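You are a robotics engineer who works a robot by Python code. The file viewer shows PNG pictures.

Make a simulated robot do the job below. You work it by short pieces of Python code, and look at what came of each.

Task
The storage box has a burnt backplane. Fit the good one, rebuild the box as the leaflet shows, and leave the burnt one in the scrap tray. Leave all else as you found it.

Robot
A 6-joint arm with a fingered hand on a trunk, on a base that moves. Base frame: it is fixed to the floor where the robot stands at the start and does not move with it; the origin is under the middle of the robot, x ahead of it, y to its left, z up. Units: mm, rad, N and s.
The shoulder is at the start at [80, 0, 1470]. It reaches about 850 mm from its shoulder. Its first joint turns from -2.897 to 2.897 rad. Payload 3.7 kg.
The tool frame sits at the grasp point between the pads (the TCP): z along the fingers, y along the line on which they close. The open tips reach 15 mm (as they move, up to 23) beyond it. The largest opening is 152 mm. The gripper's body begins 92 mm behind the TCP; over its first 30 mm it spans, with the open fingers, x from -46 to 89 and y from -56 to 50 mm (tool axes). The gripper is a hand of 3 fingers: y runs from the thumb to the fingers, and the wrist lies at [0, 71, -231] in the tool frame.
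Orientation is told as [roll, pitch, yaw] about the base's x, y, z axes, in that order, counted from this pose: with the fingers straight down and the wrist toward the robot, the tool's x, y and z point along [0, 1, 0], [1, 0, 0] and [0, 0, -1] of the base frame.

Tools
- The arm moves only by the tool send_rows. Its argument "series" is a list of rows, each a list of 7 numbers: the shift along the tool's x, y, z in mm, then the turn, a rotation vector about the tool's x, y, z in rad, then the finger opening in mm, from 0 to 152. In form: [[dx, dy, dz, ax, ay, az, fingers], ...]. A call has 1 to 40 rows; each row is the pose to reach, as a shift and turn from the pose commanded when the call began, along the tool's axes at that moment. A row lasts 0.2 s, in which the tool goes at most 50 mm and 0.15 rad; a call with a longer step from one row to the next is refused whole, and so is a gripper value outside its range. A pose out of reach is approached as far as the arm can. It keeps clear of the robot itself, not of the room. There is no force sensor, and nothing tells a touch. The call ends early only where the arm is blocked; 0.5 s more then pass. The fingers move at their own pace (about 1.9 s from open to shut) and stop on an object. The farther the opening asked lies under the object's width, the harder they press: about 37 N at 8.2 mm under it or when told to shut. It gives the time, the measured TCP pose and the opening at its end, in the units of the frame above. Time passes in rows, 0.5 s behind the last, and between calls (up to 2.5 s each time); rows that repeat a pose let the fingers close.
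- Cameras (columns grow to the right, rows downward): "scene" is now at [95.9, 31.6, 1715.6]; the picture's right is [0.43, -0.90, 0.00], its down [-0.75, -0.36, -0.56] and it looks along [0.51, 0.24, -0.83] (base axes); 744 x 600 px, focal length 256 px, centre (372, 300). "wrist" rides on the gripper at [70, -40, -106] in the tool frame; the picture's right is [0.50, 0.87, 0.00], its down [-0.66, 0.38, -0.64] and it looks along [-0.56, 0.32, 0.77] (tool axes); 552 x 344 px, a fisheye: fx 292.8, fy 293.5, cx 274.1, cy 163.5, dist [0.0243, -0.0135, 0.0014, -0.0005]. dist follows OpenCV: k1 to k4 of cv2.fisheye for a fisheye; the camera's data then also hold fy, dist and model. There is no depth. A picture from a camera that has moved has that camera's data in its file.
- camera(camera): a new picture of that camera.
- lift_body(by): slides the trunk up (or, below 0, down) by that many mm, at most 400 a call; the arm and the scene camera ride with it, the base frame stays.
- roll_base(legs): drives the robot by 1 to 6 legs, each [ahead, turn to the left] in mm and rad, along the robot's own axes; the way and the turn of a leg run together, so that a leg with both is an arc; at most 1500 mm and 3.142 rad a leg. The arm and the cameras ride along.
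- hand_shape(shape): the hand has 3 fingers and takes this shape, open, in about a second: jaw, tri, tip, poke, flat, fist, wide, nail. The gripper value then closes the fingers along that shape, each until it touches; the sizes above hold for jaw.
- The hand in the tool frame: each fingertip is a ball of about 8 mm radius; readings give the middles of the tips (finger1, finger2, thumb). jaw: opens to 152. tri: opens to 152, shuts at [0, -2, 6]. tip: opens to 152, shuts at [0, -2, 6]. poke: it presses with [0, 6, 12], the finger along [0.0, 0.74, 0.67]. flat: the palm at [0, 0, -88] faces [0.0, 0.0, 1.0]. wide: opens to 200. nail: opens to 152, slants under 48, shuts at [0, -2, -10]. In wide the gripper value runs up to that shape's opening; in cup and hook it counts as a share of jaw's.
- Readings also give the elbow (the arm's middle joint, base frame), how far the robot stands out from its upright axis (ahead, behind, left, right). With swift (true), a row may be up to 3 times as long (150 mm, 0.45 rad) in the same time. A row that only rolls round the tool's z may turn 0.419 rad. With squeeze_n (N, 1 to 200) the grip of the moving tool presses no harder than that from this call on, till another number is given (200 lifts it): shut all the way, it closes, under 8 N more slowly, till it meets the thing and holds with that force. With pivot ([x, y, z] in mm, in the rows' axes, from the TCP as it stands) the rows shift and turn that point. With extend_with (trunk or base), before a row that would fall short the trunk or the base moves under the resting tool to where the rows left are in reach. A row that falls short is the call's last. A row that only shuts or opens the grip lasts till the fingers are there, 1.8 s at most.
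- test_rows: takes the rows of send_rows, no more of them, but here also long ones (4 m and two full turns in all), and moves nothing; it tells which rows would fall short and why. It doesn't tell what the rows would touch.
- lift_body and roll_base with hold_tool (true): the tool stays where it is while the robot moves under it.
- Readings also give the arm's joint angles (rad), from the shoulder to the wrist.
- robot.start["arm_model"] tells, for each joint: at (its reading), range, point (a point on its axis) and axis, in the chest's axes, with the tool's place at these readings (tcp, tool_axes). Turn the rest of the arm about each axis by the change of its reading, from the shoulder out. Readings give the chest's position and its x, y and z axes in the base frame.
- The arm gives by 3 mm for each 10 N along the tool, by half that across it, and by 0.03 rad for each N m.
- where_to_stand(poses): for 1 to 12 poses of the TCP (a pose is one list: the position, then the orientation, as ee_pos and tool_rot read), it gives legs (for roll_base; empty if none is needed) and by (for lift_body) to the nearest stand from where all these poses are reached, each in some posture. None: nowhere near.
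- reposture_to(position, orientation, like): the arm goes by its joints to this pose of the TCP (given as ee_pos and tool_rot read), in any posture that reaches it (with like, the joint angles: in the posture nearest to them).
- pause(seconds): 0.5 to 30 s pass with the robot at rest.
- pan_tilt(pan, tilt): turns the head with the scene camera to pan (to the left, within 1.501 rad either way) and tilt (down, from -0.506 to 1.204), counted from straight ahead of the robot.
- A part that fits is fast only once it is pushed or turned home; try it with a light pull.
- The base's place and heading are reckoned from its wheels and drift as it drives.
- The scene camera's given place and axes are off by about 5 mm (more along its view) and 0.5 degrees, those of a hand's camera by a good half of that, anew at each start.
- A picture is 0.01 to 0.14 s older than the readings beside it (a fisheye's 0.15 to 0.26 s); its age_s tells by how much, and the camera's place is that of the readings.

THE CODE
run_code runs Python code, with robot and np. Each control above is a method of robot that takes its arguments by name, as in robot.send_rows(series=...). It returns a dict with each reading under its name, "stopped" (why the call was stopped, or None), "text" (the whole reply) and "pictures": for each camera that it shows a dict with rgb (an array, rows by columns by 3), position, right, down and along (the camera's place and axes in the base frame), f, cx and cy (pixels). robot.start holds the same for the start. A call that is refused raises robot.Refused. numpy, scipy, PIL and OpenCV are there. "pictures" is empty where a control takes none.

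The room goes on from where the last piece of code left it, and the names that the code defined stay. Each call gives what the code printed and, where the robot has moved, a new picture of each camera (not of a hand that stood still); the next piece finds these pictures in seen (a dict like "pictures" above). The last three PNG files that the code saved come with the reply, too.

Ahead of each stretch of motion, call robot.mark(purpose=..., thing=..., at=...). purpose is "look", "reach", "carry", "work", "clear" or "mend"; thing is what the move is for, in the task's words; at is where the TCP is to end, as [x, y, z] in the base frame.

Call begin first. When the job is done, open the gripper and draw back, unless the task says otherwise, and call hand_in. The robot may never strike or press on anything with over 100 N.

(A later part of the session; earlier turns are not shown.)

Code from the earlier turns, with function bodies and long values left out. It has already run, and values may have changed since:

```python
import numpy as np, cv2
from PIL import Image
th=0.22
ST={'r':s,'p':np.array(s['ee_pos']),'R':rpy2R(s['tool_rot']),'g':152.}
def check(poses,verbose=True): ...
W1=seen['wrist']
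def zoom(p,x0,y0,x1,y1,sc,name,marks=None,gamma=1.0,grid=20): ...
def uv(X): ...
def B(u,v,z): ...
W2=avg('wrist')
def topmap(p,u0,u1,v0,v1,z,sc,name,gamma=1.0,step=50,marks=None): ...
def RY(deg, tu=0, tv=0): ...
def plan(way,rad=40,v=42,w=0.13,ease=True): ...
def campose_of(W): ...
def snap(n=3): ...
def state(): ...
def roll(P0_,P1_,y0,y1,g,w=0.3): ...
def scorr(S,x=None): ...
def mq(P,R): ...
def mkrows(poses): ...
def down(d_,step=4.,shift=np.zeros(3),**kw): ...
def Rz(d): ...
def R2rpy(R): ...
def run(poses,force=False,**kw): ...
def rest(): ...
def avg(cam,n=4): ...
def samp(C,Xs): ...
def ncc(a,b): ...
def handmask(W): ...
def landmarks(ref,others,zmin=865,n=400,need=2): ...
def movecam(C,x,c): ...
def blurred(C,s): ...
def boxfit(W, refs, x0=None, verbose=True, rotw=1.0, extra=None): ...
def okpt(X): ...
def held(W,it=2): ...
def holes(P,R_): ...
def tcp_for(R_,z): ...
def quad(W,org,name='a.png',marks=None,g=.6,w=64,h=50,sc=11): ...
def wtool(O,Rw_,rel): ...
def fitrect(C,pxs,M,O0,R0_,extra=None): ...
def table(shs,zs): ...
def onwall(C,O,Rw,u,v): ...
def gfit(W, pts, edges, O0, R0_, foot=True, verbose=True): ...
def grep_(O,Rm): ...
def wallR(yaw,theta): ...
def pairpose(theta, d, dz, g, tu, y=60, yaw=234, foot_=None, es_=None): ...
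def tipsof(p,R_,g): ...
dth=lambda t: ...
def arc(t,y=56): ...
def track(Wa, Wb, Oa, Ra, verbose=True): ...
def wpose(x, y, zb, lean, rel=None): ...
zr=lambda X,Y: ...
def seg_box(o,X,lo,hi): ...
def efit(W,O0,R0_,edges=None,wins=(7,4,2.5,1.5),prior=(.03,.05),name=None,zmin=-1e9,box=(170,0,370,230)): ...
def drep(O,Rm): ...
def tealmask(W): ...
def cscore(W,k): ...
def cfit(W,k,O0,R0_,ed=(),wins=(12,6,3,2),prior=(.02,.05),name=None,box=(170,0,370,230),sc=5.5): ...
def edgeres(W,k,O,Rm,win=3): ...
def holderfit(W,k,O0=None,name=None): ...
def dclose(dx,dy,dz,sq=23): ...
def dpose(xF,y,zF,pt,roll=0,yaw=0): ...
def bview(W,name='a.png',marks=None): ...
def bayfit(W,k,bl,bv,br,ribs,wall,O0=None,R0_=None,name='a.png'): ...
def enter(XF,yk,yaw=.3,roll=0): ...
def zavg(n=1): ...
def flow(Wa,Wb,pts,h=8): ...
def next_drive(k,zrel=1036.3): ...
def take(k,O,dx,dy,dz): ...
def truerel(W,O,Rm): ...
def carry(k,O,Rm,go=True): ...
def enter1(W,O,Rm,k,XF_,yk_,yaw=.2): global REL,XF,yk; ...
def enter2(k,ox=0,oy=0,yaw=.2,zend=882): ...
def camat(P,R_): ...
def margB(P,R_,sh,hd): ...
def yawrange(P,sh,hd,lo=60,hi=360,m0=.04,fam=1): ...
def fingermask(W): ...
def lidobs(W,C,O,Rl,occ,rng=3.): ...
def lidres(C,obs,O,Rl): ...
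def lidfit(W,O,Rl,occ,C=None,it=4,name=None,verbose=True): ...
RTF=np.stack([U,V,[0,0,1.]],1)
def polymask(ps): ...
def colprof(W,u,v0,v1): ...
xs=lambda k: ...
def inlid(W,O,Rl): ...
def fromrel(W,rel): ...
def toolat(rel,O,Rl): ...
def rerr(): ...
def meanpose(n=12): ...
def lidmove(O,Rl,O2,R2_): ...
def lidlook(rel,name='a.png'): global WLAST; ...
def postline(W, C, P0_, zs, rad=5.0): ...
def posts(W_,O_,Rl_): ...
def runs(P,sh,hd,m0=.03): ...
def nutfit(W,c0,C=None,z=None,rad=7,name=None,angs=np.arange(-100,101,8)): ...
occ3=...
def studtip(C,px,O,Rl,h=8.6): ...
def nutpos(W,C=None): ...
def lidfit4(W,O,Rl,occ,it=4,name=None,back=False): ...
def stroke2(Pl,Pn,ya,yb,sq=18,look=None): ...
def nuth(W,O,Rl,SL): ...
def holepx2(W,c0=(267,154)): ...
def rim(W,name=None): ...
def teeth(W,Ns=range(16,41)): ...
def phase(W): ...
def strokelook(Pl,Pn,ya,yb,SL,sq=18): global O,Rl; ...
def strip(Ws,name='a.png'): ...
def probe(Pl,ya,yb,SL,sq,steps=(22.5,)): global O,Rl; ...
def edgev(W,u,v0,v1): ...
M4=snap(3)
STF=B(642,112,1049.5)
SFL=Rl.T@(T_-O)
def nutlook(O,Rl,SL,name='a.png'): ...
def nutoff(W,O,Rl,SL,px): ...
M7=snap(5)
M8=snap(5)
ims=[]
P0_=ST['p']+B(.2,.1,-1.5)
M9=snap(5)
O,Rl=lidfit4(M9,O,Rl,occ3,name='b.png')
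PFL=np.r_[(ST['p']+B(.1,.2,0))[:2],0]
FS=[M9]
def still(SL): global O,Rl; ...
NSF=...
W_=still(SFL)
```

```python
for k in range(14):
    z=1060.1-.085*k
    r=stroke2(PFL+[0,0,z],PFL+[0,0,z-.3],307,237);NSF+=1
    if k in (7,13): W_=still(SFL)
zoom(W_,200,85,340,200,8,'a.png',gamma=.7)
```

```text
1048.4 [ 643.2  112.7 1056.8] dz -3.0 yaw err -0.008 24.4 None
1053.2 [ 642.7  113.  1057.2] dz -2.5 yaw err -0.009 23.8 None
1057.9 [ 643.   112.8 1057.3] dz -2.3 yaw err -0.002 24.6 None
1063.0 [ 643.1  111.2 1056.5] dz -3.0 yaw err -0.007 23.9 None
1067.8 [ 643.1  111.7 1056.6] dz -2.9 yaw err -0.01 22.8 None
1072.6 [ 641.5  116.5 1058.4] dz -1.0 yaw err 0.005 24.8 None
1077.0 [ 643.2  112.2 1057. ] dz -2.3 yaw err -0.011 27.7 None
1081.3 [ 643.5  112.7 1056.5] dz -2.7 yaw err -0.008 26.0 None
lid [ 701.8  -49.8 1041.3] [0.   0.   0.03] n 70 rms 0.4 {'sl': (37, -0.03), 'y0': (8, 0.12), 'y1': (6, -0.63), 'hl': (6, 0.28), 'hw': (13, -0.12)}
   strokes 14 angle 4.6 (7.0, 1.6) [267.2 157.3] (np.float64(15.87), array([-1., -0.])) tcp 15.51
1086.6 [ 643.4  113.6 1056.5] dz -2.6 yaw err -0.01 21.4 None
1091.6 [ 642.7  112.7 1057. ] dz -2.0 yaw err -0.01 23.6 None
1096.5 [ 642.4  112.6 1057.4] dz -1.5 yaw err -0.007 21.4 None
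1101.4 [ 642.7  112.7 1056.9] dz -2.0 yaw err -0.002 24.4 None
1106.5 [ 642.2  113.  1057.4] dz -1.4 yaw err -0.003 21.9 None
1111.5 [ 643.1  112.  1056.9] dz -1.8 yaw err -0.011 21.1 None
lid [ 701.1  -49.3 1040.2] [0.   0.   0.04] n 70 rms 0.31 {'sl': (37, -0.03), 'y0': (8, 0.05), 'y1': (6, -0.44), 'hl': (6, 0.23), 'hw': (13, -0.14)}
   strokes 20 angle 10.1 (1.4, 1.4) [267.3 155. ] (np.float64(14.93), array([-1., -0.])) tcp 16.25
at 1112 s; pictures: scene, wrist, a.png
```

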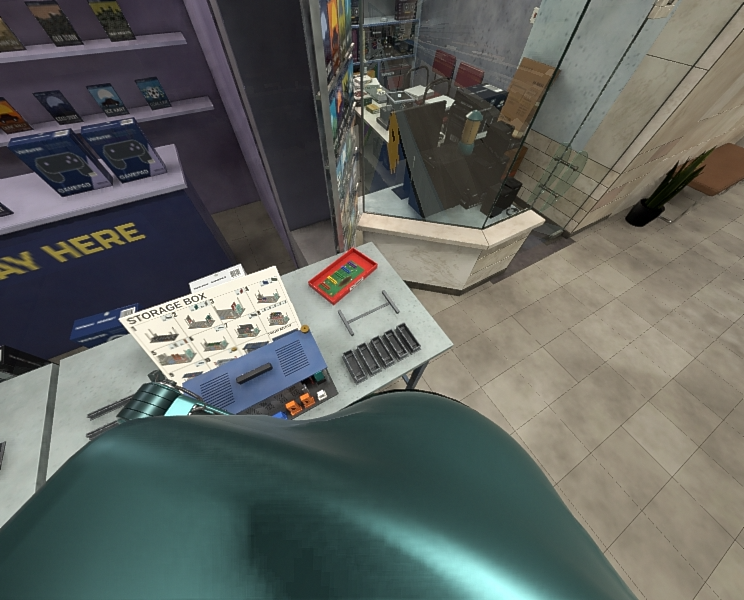

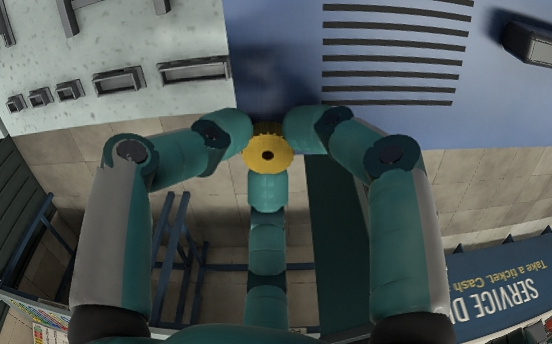

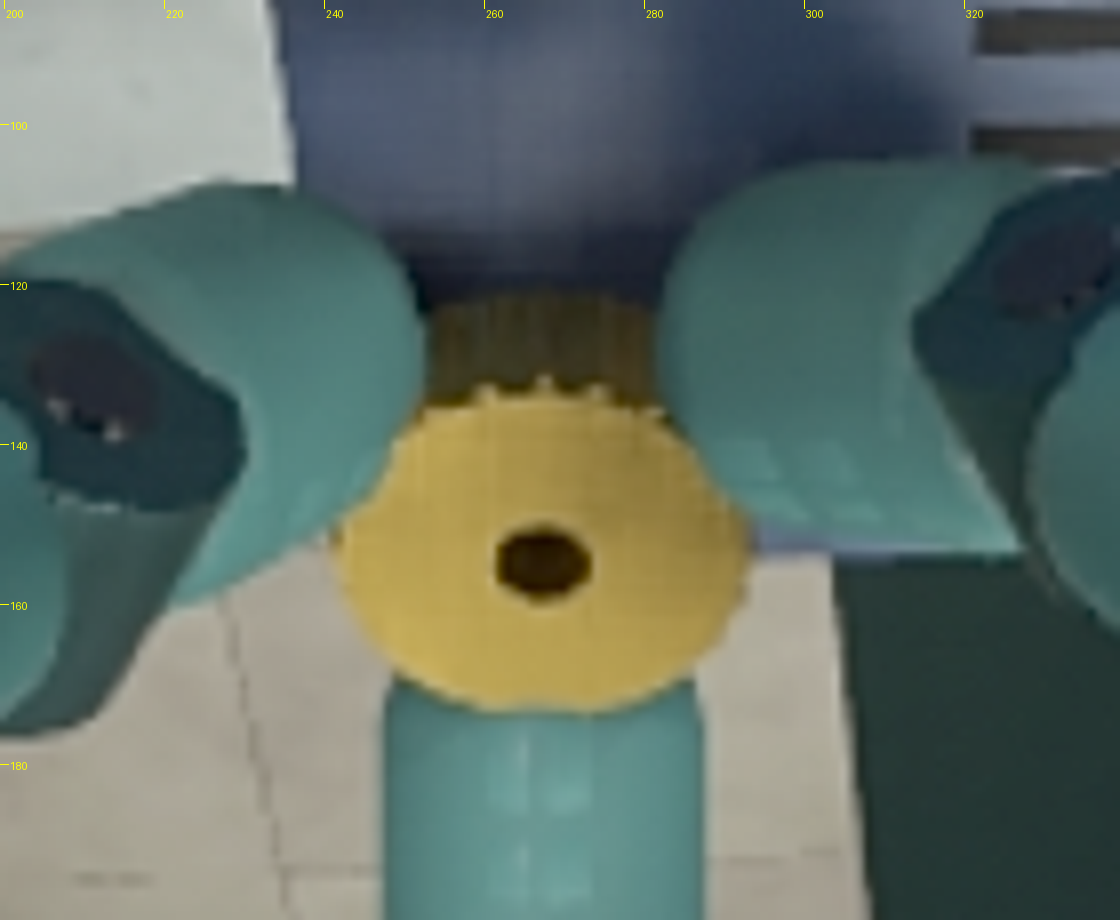

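```python
for k in range(4):
    r=stroke2(PFL+[0,0,1058.7],PFL+[0,0,1058.5],304.5,237,sq=22);NSF+=1
    a0=(np.degrees(R2rpy(campose_of(FS[-1])[1])[2]-th)-phase(FS[-1])[0])%15
    W_=still(SFL);a1=(np.degrees(R2rpy(campose_of(W_)[1])[2]-th)-phase(W_)[0])%15;print('      lag',round((a1-a0+67.5+3)%15-3,1))
strip(FS[-5:])
```

```text
1117.1 [ 642.1  113.7 1057.8] dz -0.7 yaw err -0.0 16.8 None
lid [ 701.2  -49.  1040.9] [ 0.    0.   -0.08] n 71 rms 0.26 {'sl': (38, -0.03), 'y0': (8, -0.01), 'y1': (6, -0.28), 'hl': (6, 0.22), 'hw': (13, -0.16)}
   strokes 21 angle 7.4 (4.6, 1.4) [268.9 153. ] (np.float64(14.79), array([-0.9, -0. ])) tcp 16.52
      lag 4.8
1122.7 [ 643.5  112.3 1057.1] dz -1.4 yaw err -0.004 19.2 None
lid [ 699.6  -48.9 1040.8] [0.   0.   0.06] n 71 rms 0.3 {'sl': (38, -0.05), 'y0': (8, 0.05), 'y1': (6, -0.53), 'hl': (6, 0.28), 'hw': (13, -0.2)}
   strokes 22 angle 7.3 (4.4, 1.5) [267. 156.] (np.float64(14.83), array([-0.9, -0. ])) tcp 16.43
      lag 7.4
1128.0 [ 643.3  113.1 1056.7] dz -1.8 yaw err -0.004 24.7 None
lid [ 701.4  -48.4 1040.8] [0.   0.   0.07] n 71 rms 0.47 {'sl': (37, -0.04), 'y0': (8, 0.05), 'y1': (6, -0.75), 'hl': (7, 0.27), 'hw': (13, -0.21)}
   strokes 23 angle 9.6 (2.3, 1.4) [267.2 155.6] (np.float64(14.81), array([-1.2, -0. ])) tcp 15.43
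      lag 9.8
1133.2 [ 643.5  113.3 1056.5] dz -2.0 yaw err -0.0 25.6 None
lid [ 702.2  -49.2 1041.4] [ 0.    0.   -0.01] n 71 rms 0.35 {'sl': (38, -0.03), 'y0': (8, 0.03), 'y1': (6, -0.59), 'hl': (6, 0.19), 'hw': (13, -0.19)}
   strokes 24 angle 2.2 (-5.1, 0.9) [267.4 156.2] (np.float64(14.82), array([-1.1, -0. ])) tcp 15.26
      lag 0.2
at 1134 s; pictures: scene, wrist, a.png
```

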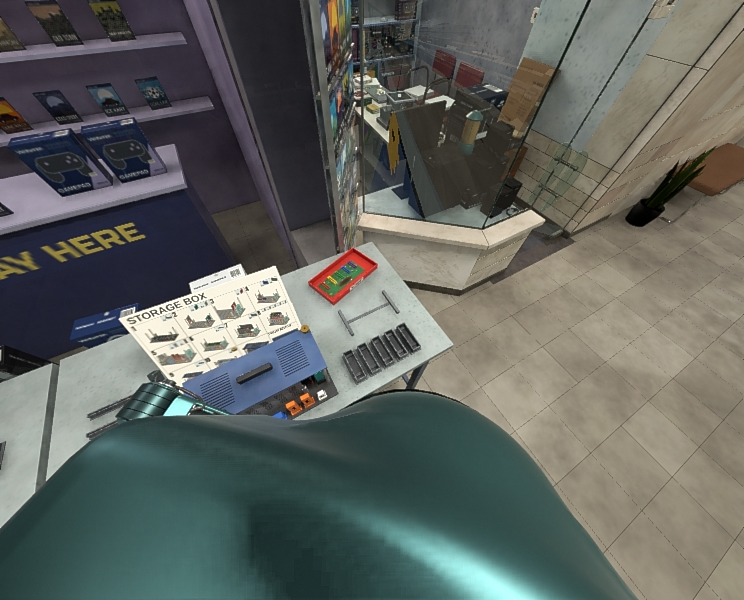

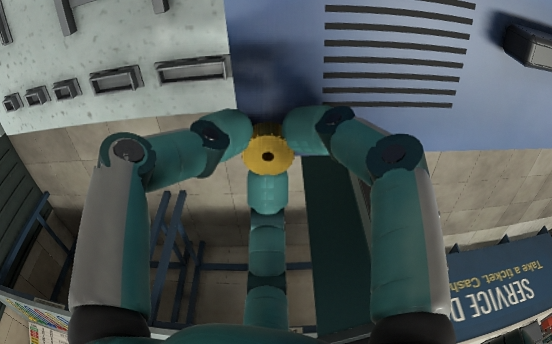

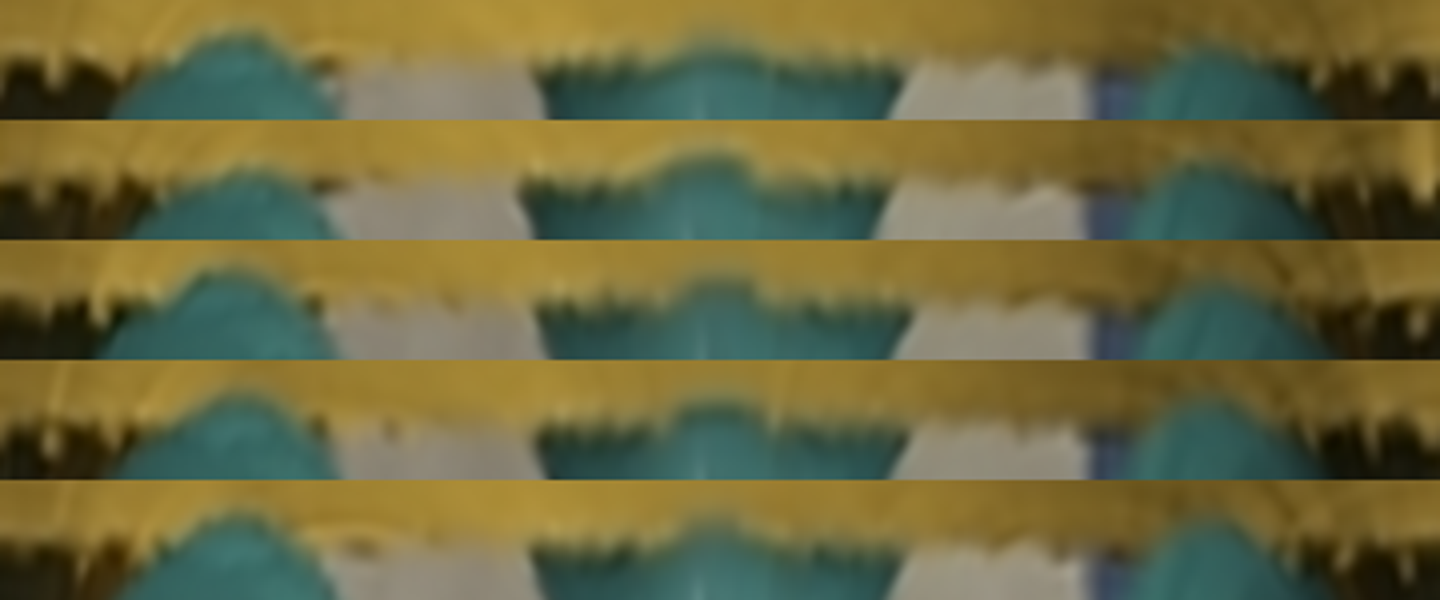

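```python
P0_,R0c=ST['p'].copy(),ST['R'].copy()
r=run([(P0_+[0,0,d_],R0c,10.) for d_ in (1.,2.,3.)])
W_=still(SFL);state()
ims=[]
for W2_ in FS[-2:]:
    zoom(W2_,225,90,345,185,5.8,'a.png',gamma=.6,grid=10);ims.append(np.array(Image.open('a.png')))
Image.fromarray(np.hstack(ims)).save('a.png')
```

```text
rows 3 margin 0.037 max dq 0.03 bad [] q end [-1.73  0.33  0.    1.87  0.14 -1.52  2.96]
{'stopped': None, 't': 1134.5, 'finger_gap': 25.4, 'joint angles': [-1.716, 0.34, 0.0, 1.838, 0.155, -1.506, 2.951], 'robot x, y, heading': [307.6, -77.0, -0.738]} chest z 1478.5
meas-cmd uv [ 5.2  0.  -4.5] [-0.008  0.012  0.003]
lid [ 702.1  -49.2 1041.3] [ 0.    0.   -0.01] n 71 rms 0.35 {'sl': (38, -0.04), 'y0': (8, 0.08), 'y1': (6, -0.56), 'hl': (6, 0.23), 'hw': (13, -0.16)}
   strokes 24 angle 3.5 (-6.3, 1.0) [267.7 155.5] (np.float64(14.84), array([-1.2, -0. ])) tcp 15.81
tcp [ 643.4  113.3 1057.1] cmd [ 638.2  113.3 1061.5] rot err [-0.007  0.011  0.003] gap 25.4 [[14.6, 8.2, 5.4], [-16.5, 9.1, 5.2], [0.4, -17.1, 3.3]]
at 1135 s; pictures: scene, wrist, a.png
```

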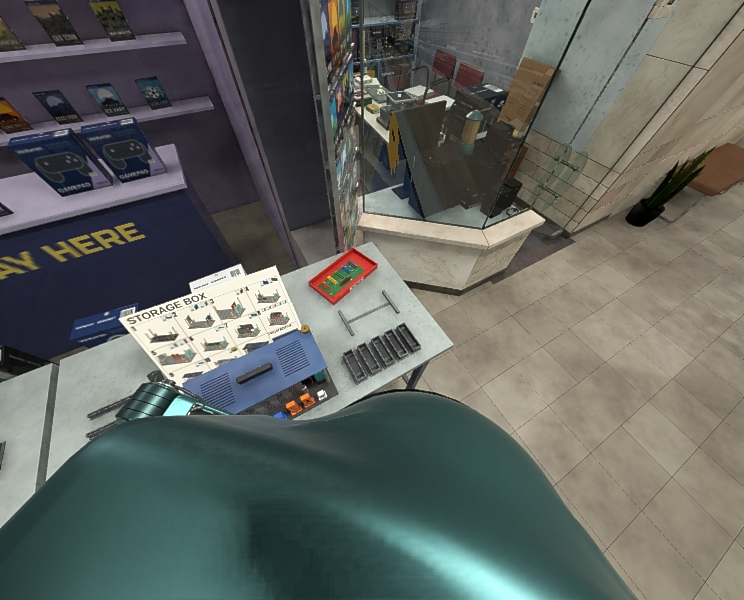

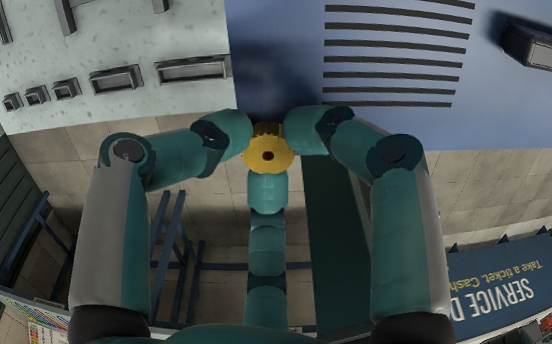

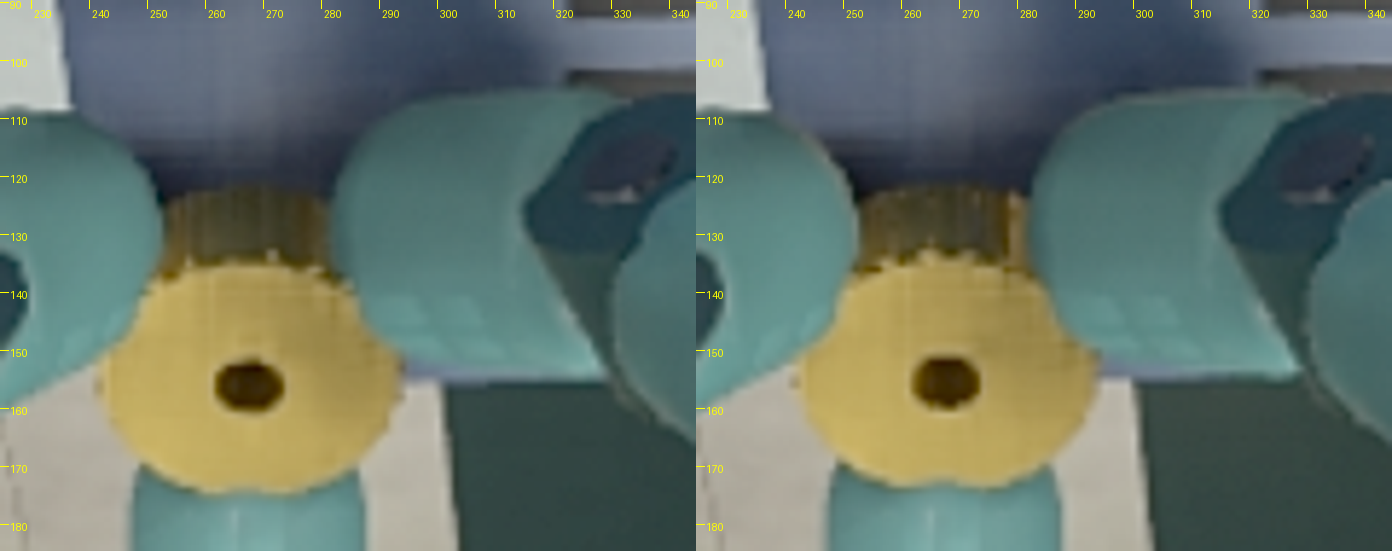

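```python
P0_,R0c=ST['p'].copy(),ST['R'].copy()
PE_=B(505,195,1150)
keep=dict(ST);ST['g']=44.
poses=plan([(P0_+[0,0,42],RY(242),50.),(PE_,RY(266),70.)],rad=28,v=36)
ST.update(keep)
poses=[(P0_,R0c,44.)]+poses
print(check(poses),[(tuple(map(float,uv(p).round())),float(mq(p,R_)[0])) for p,R_,g in poses])
t_=robot.test_rows(series=mkrows(poses));print(t_['text'])
if 'every row is in reach' in t_['text'] and check(poses,False):
    robot.mark(purpose='clear',thing='second nut',at=list(PE_))
    r=run(poses);rest();state()
    SF1=avg('scene',6);WF_=snap(4)
    zoom(SF1,100,230,460,430,4,'a.png',gamma=.8,grid=0)
    Image.fromarray(WF_['rgb']).resize((1380,860),Image.BICUBIC).save('b.png')
```

```text
rows 9 margin 0.038 max dq 0.08 bad [] q end [-2.06  0.48  0.    2.02  0.26 -1.83  2.9 ]
True [((638.0, 113.0, 1062.0), 0.04), ((638.0, 113.0, 1073.0), 0.05), ((634.0, 116.0, 1096.0), 0.08), ((612.0, 129.0, 1113.0), 0.09), ((586.0, 145.0, 1122.0), 0.1), ((560.0, 161.0, 1131.0), 0.1), ((534.0, 177.0, 1140.0), 0.1), ((514.0, 189.0, 1147.0), 0.1), ((505.0, 195.0, 1150.0), 0.1)]
every row is in reach
fingertips at the last pose, as now bent (base frame): [[471.0, 297.0, 1144.0], [440.0, 293.0, 1144.0], [453.0, 320.0, 1145.0]]
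rows 9 margin 0.038 max dq 0.08 bad [] q end [-2.06  0.48  0.    2.02  0.26 -1.83  2.9 ]
{'stopped': None, 't': 1138.2, 'finger_gap': 70.2, 'joint angles': [-2.037, 0.492, 0.0, 1.997, 0.276, -1.831, 2.896], 'robot x, y, heading': [307.6, -77.0, -0.738]} chest z 1478.4
meas-cmd uv [ 6.2  0.  -0.8] [-0.008  0.01  -0.009]
tcp [ 511.6  195.  1149.1] cmd [ 505.  195. 1150.] rot err [-0.006  0.012 -0.009] gap 70.3 [[37.0, 22.7, 5.3], [-36.8, 22.3, 6.5], [0.1, -43.4, 6.1]]
at 1139 s; pictures: scene, wrist, a.png, b.png
```

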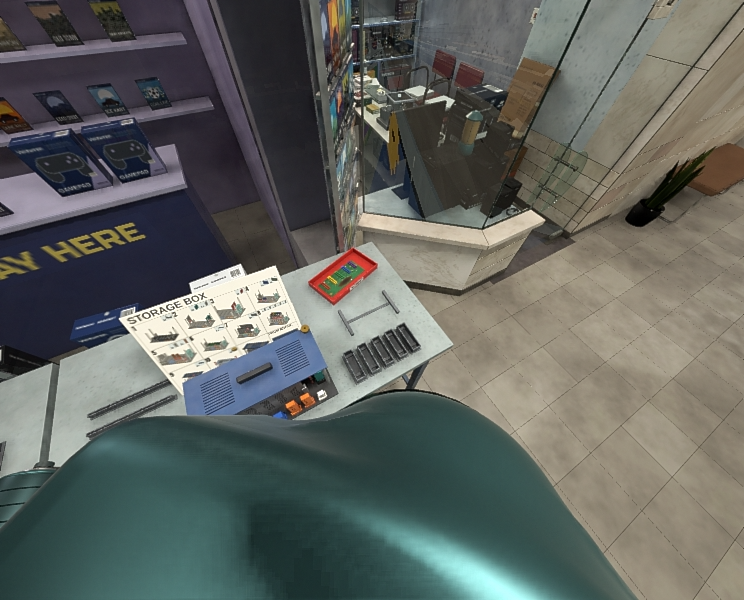

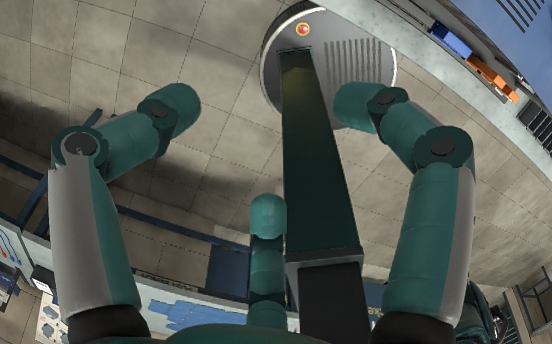

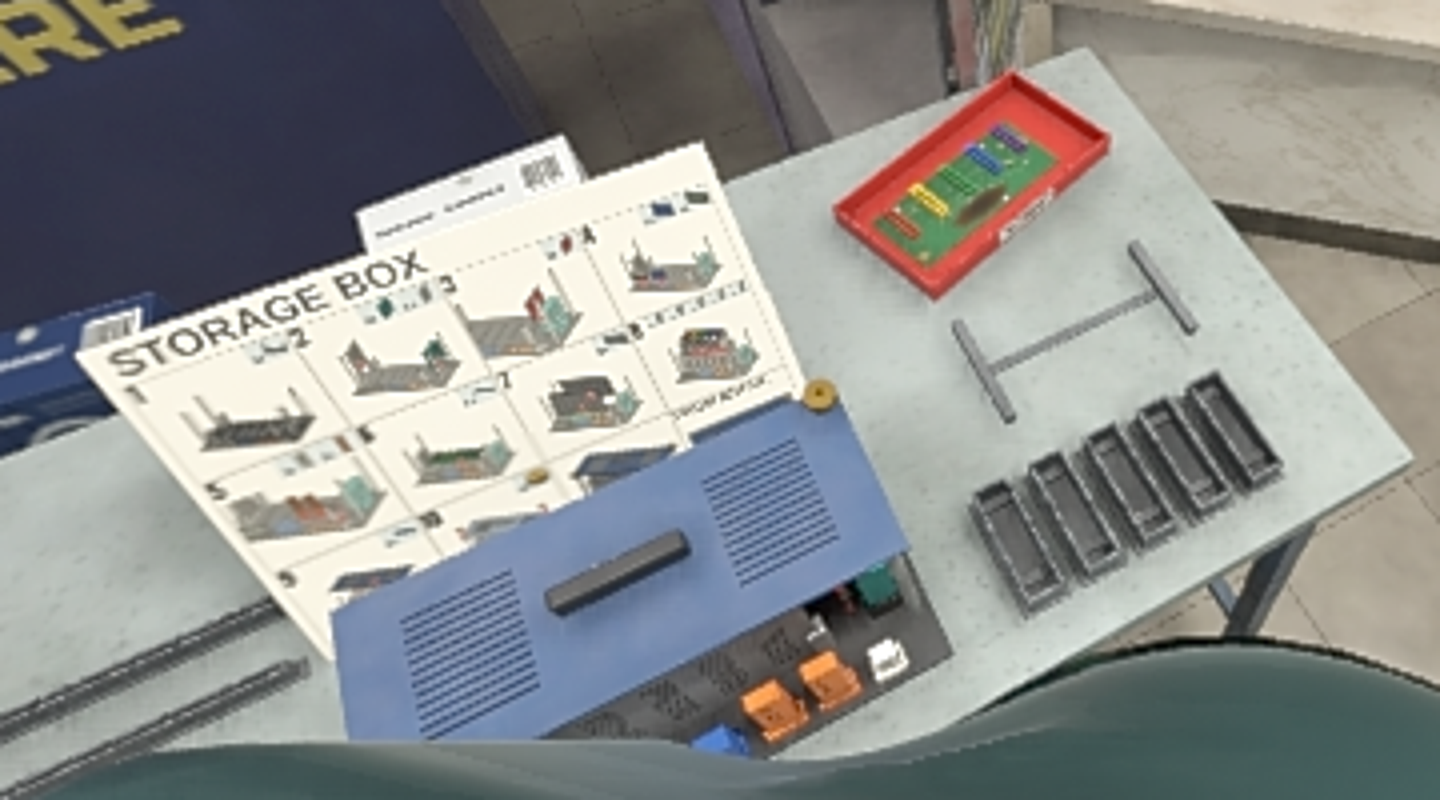

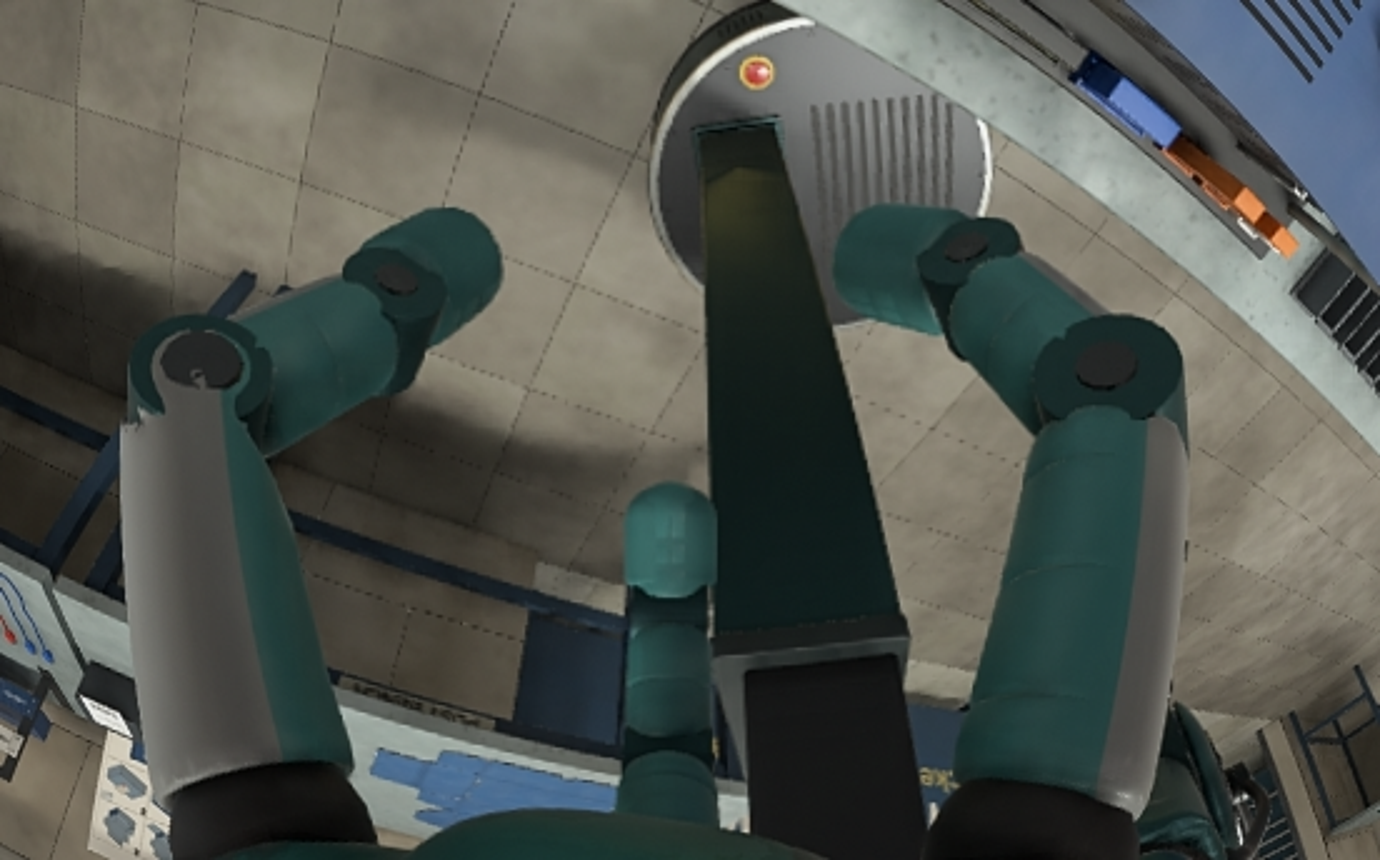

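```python
a=topmap(scorr(robot.start['pictures']['scene']),520,1150,-680,700,862,1.0,None,gamma=.8,step=100)
b=topmap(scorr(SF1),520,1150,-680,700,862,1.0,None,gamma=.8,step=100)
Image.fromarray(np.vstack([a,b])).save('a.png')
Image.fromarray(W2['rgb']).resize((1380,860),Image.BICUBIC).save('b.png')
Image.fromarray(W1['rgb']).resize((1380,860),Image.BICUBIC).save('c.png')
```

```text
at 1139 s; pictures: a.png, b.png, c.png
```

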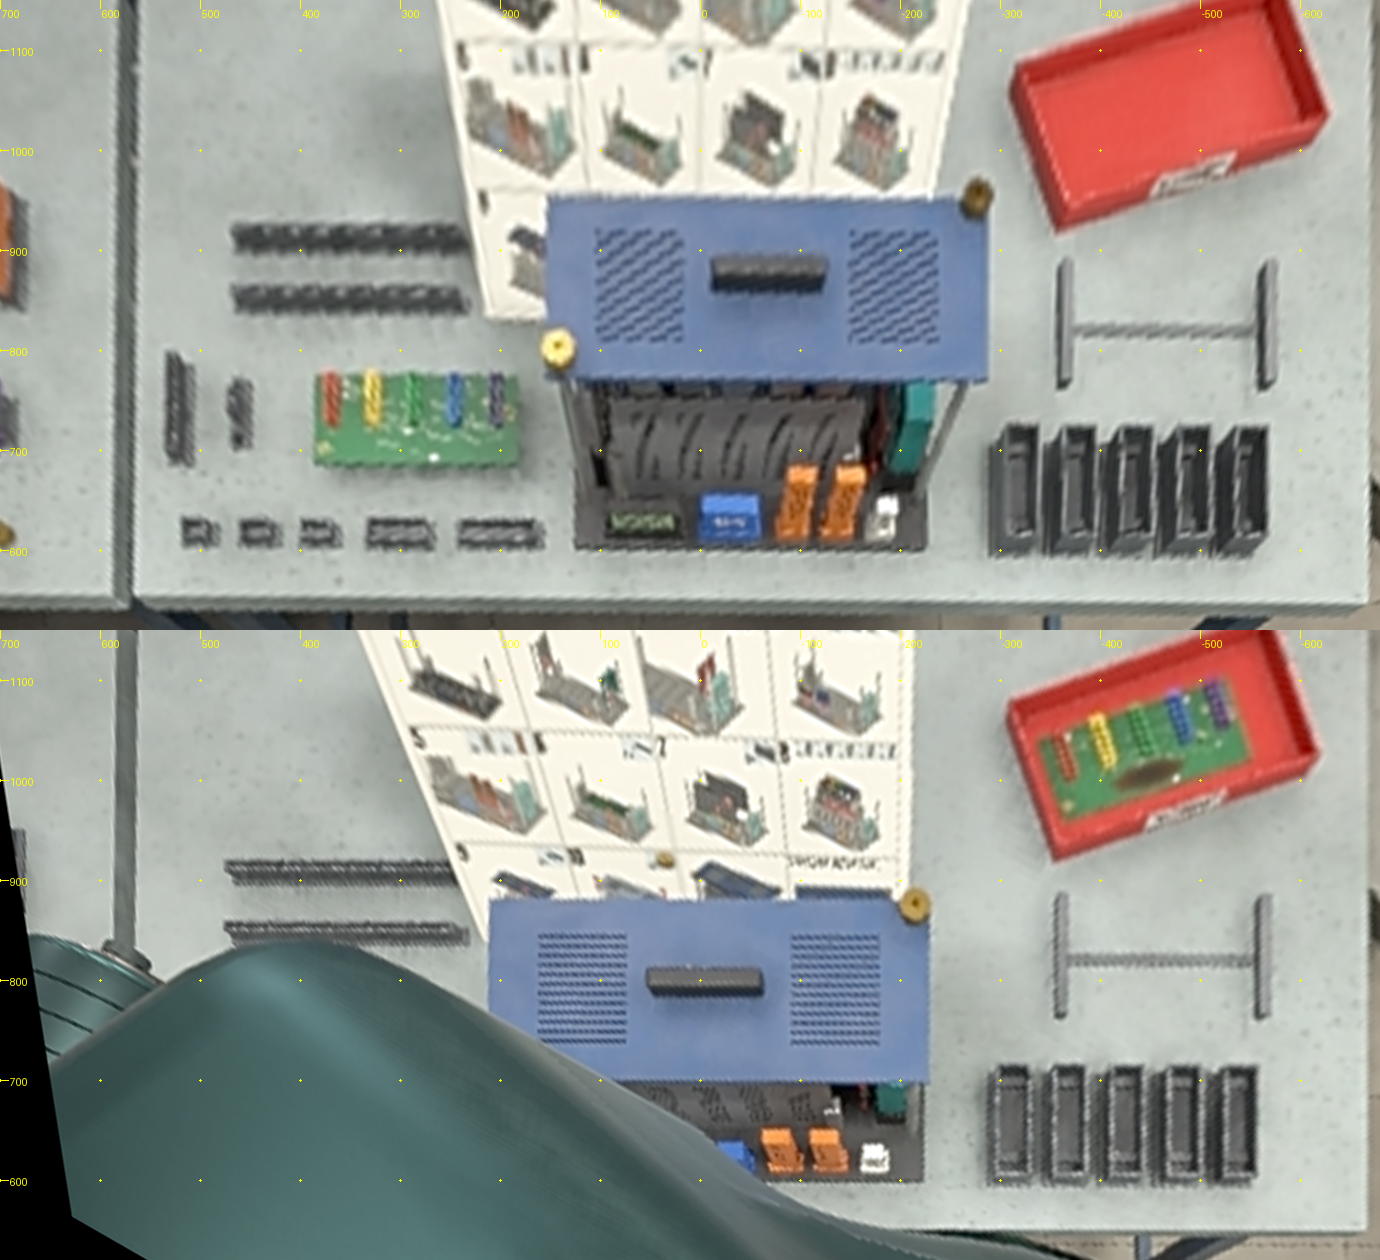

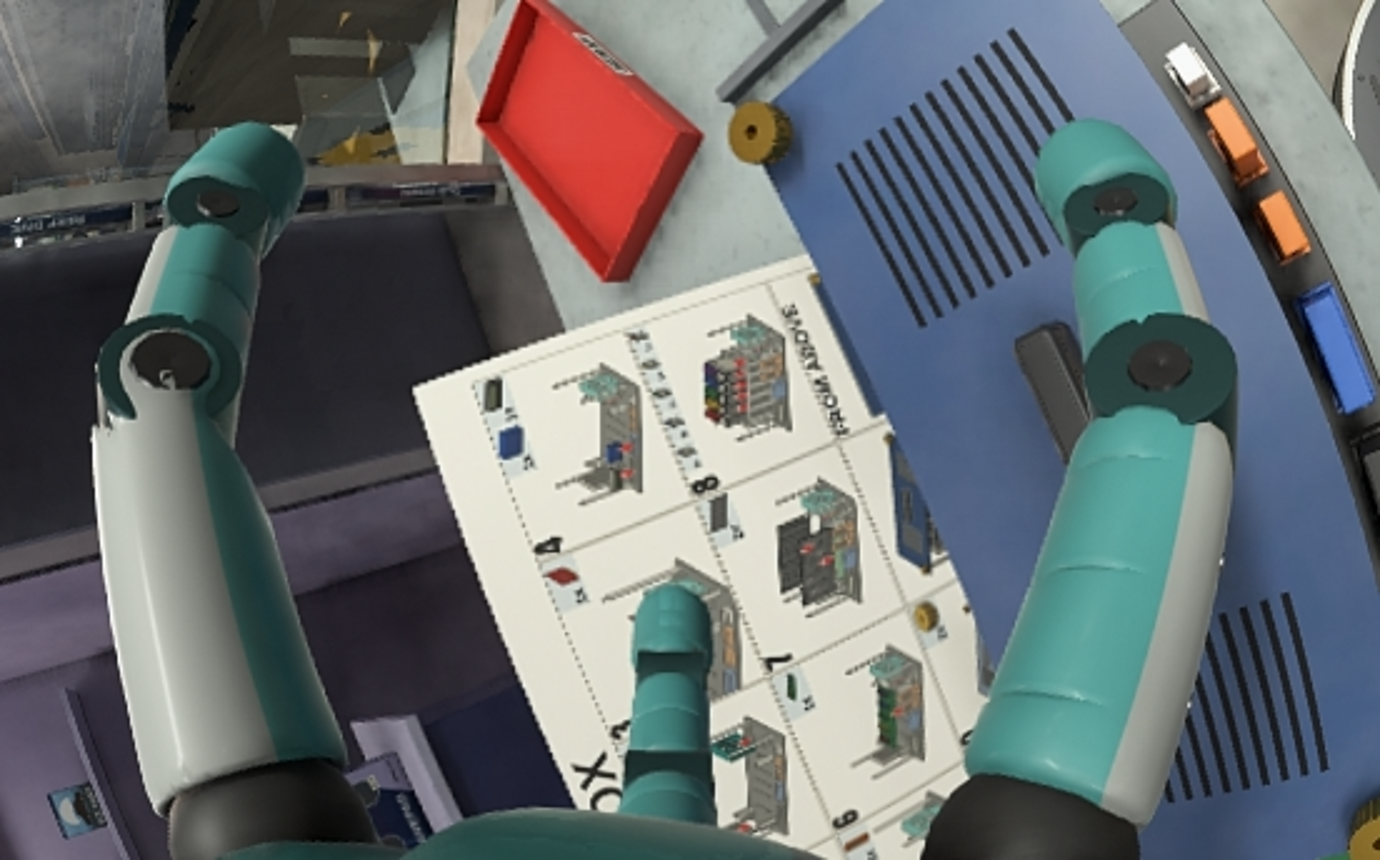

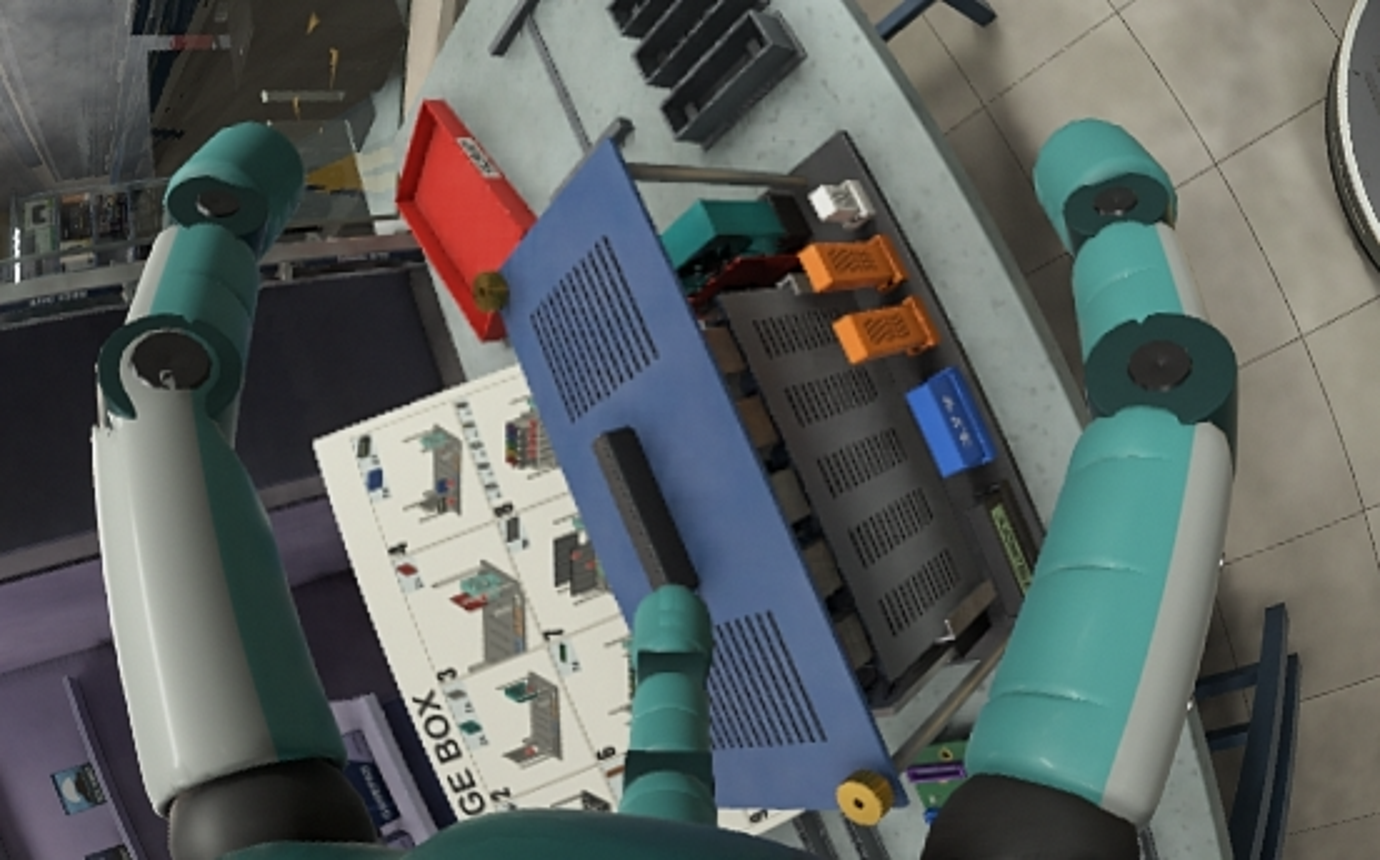

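Request:
hand_in()

```text
Handed in.
```

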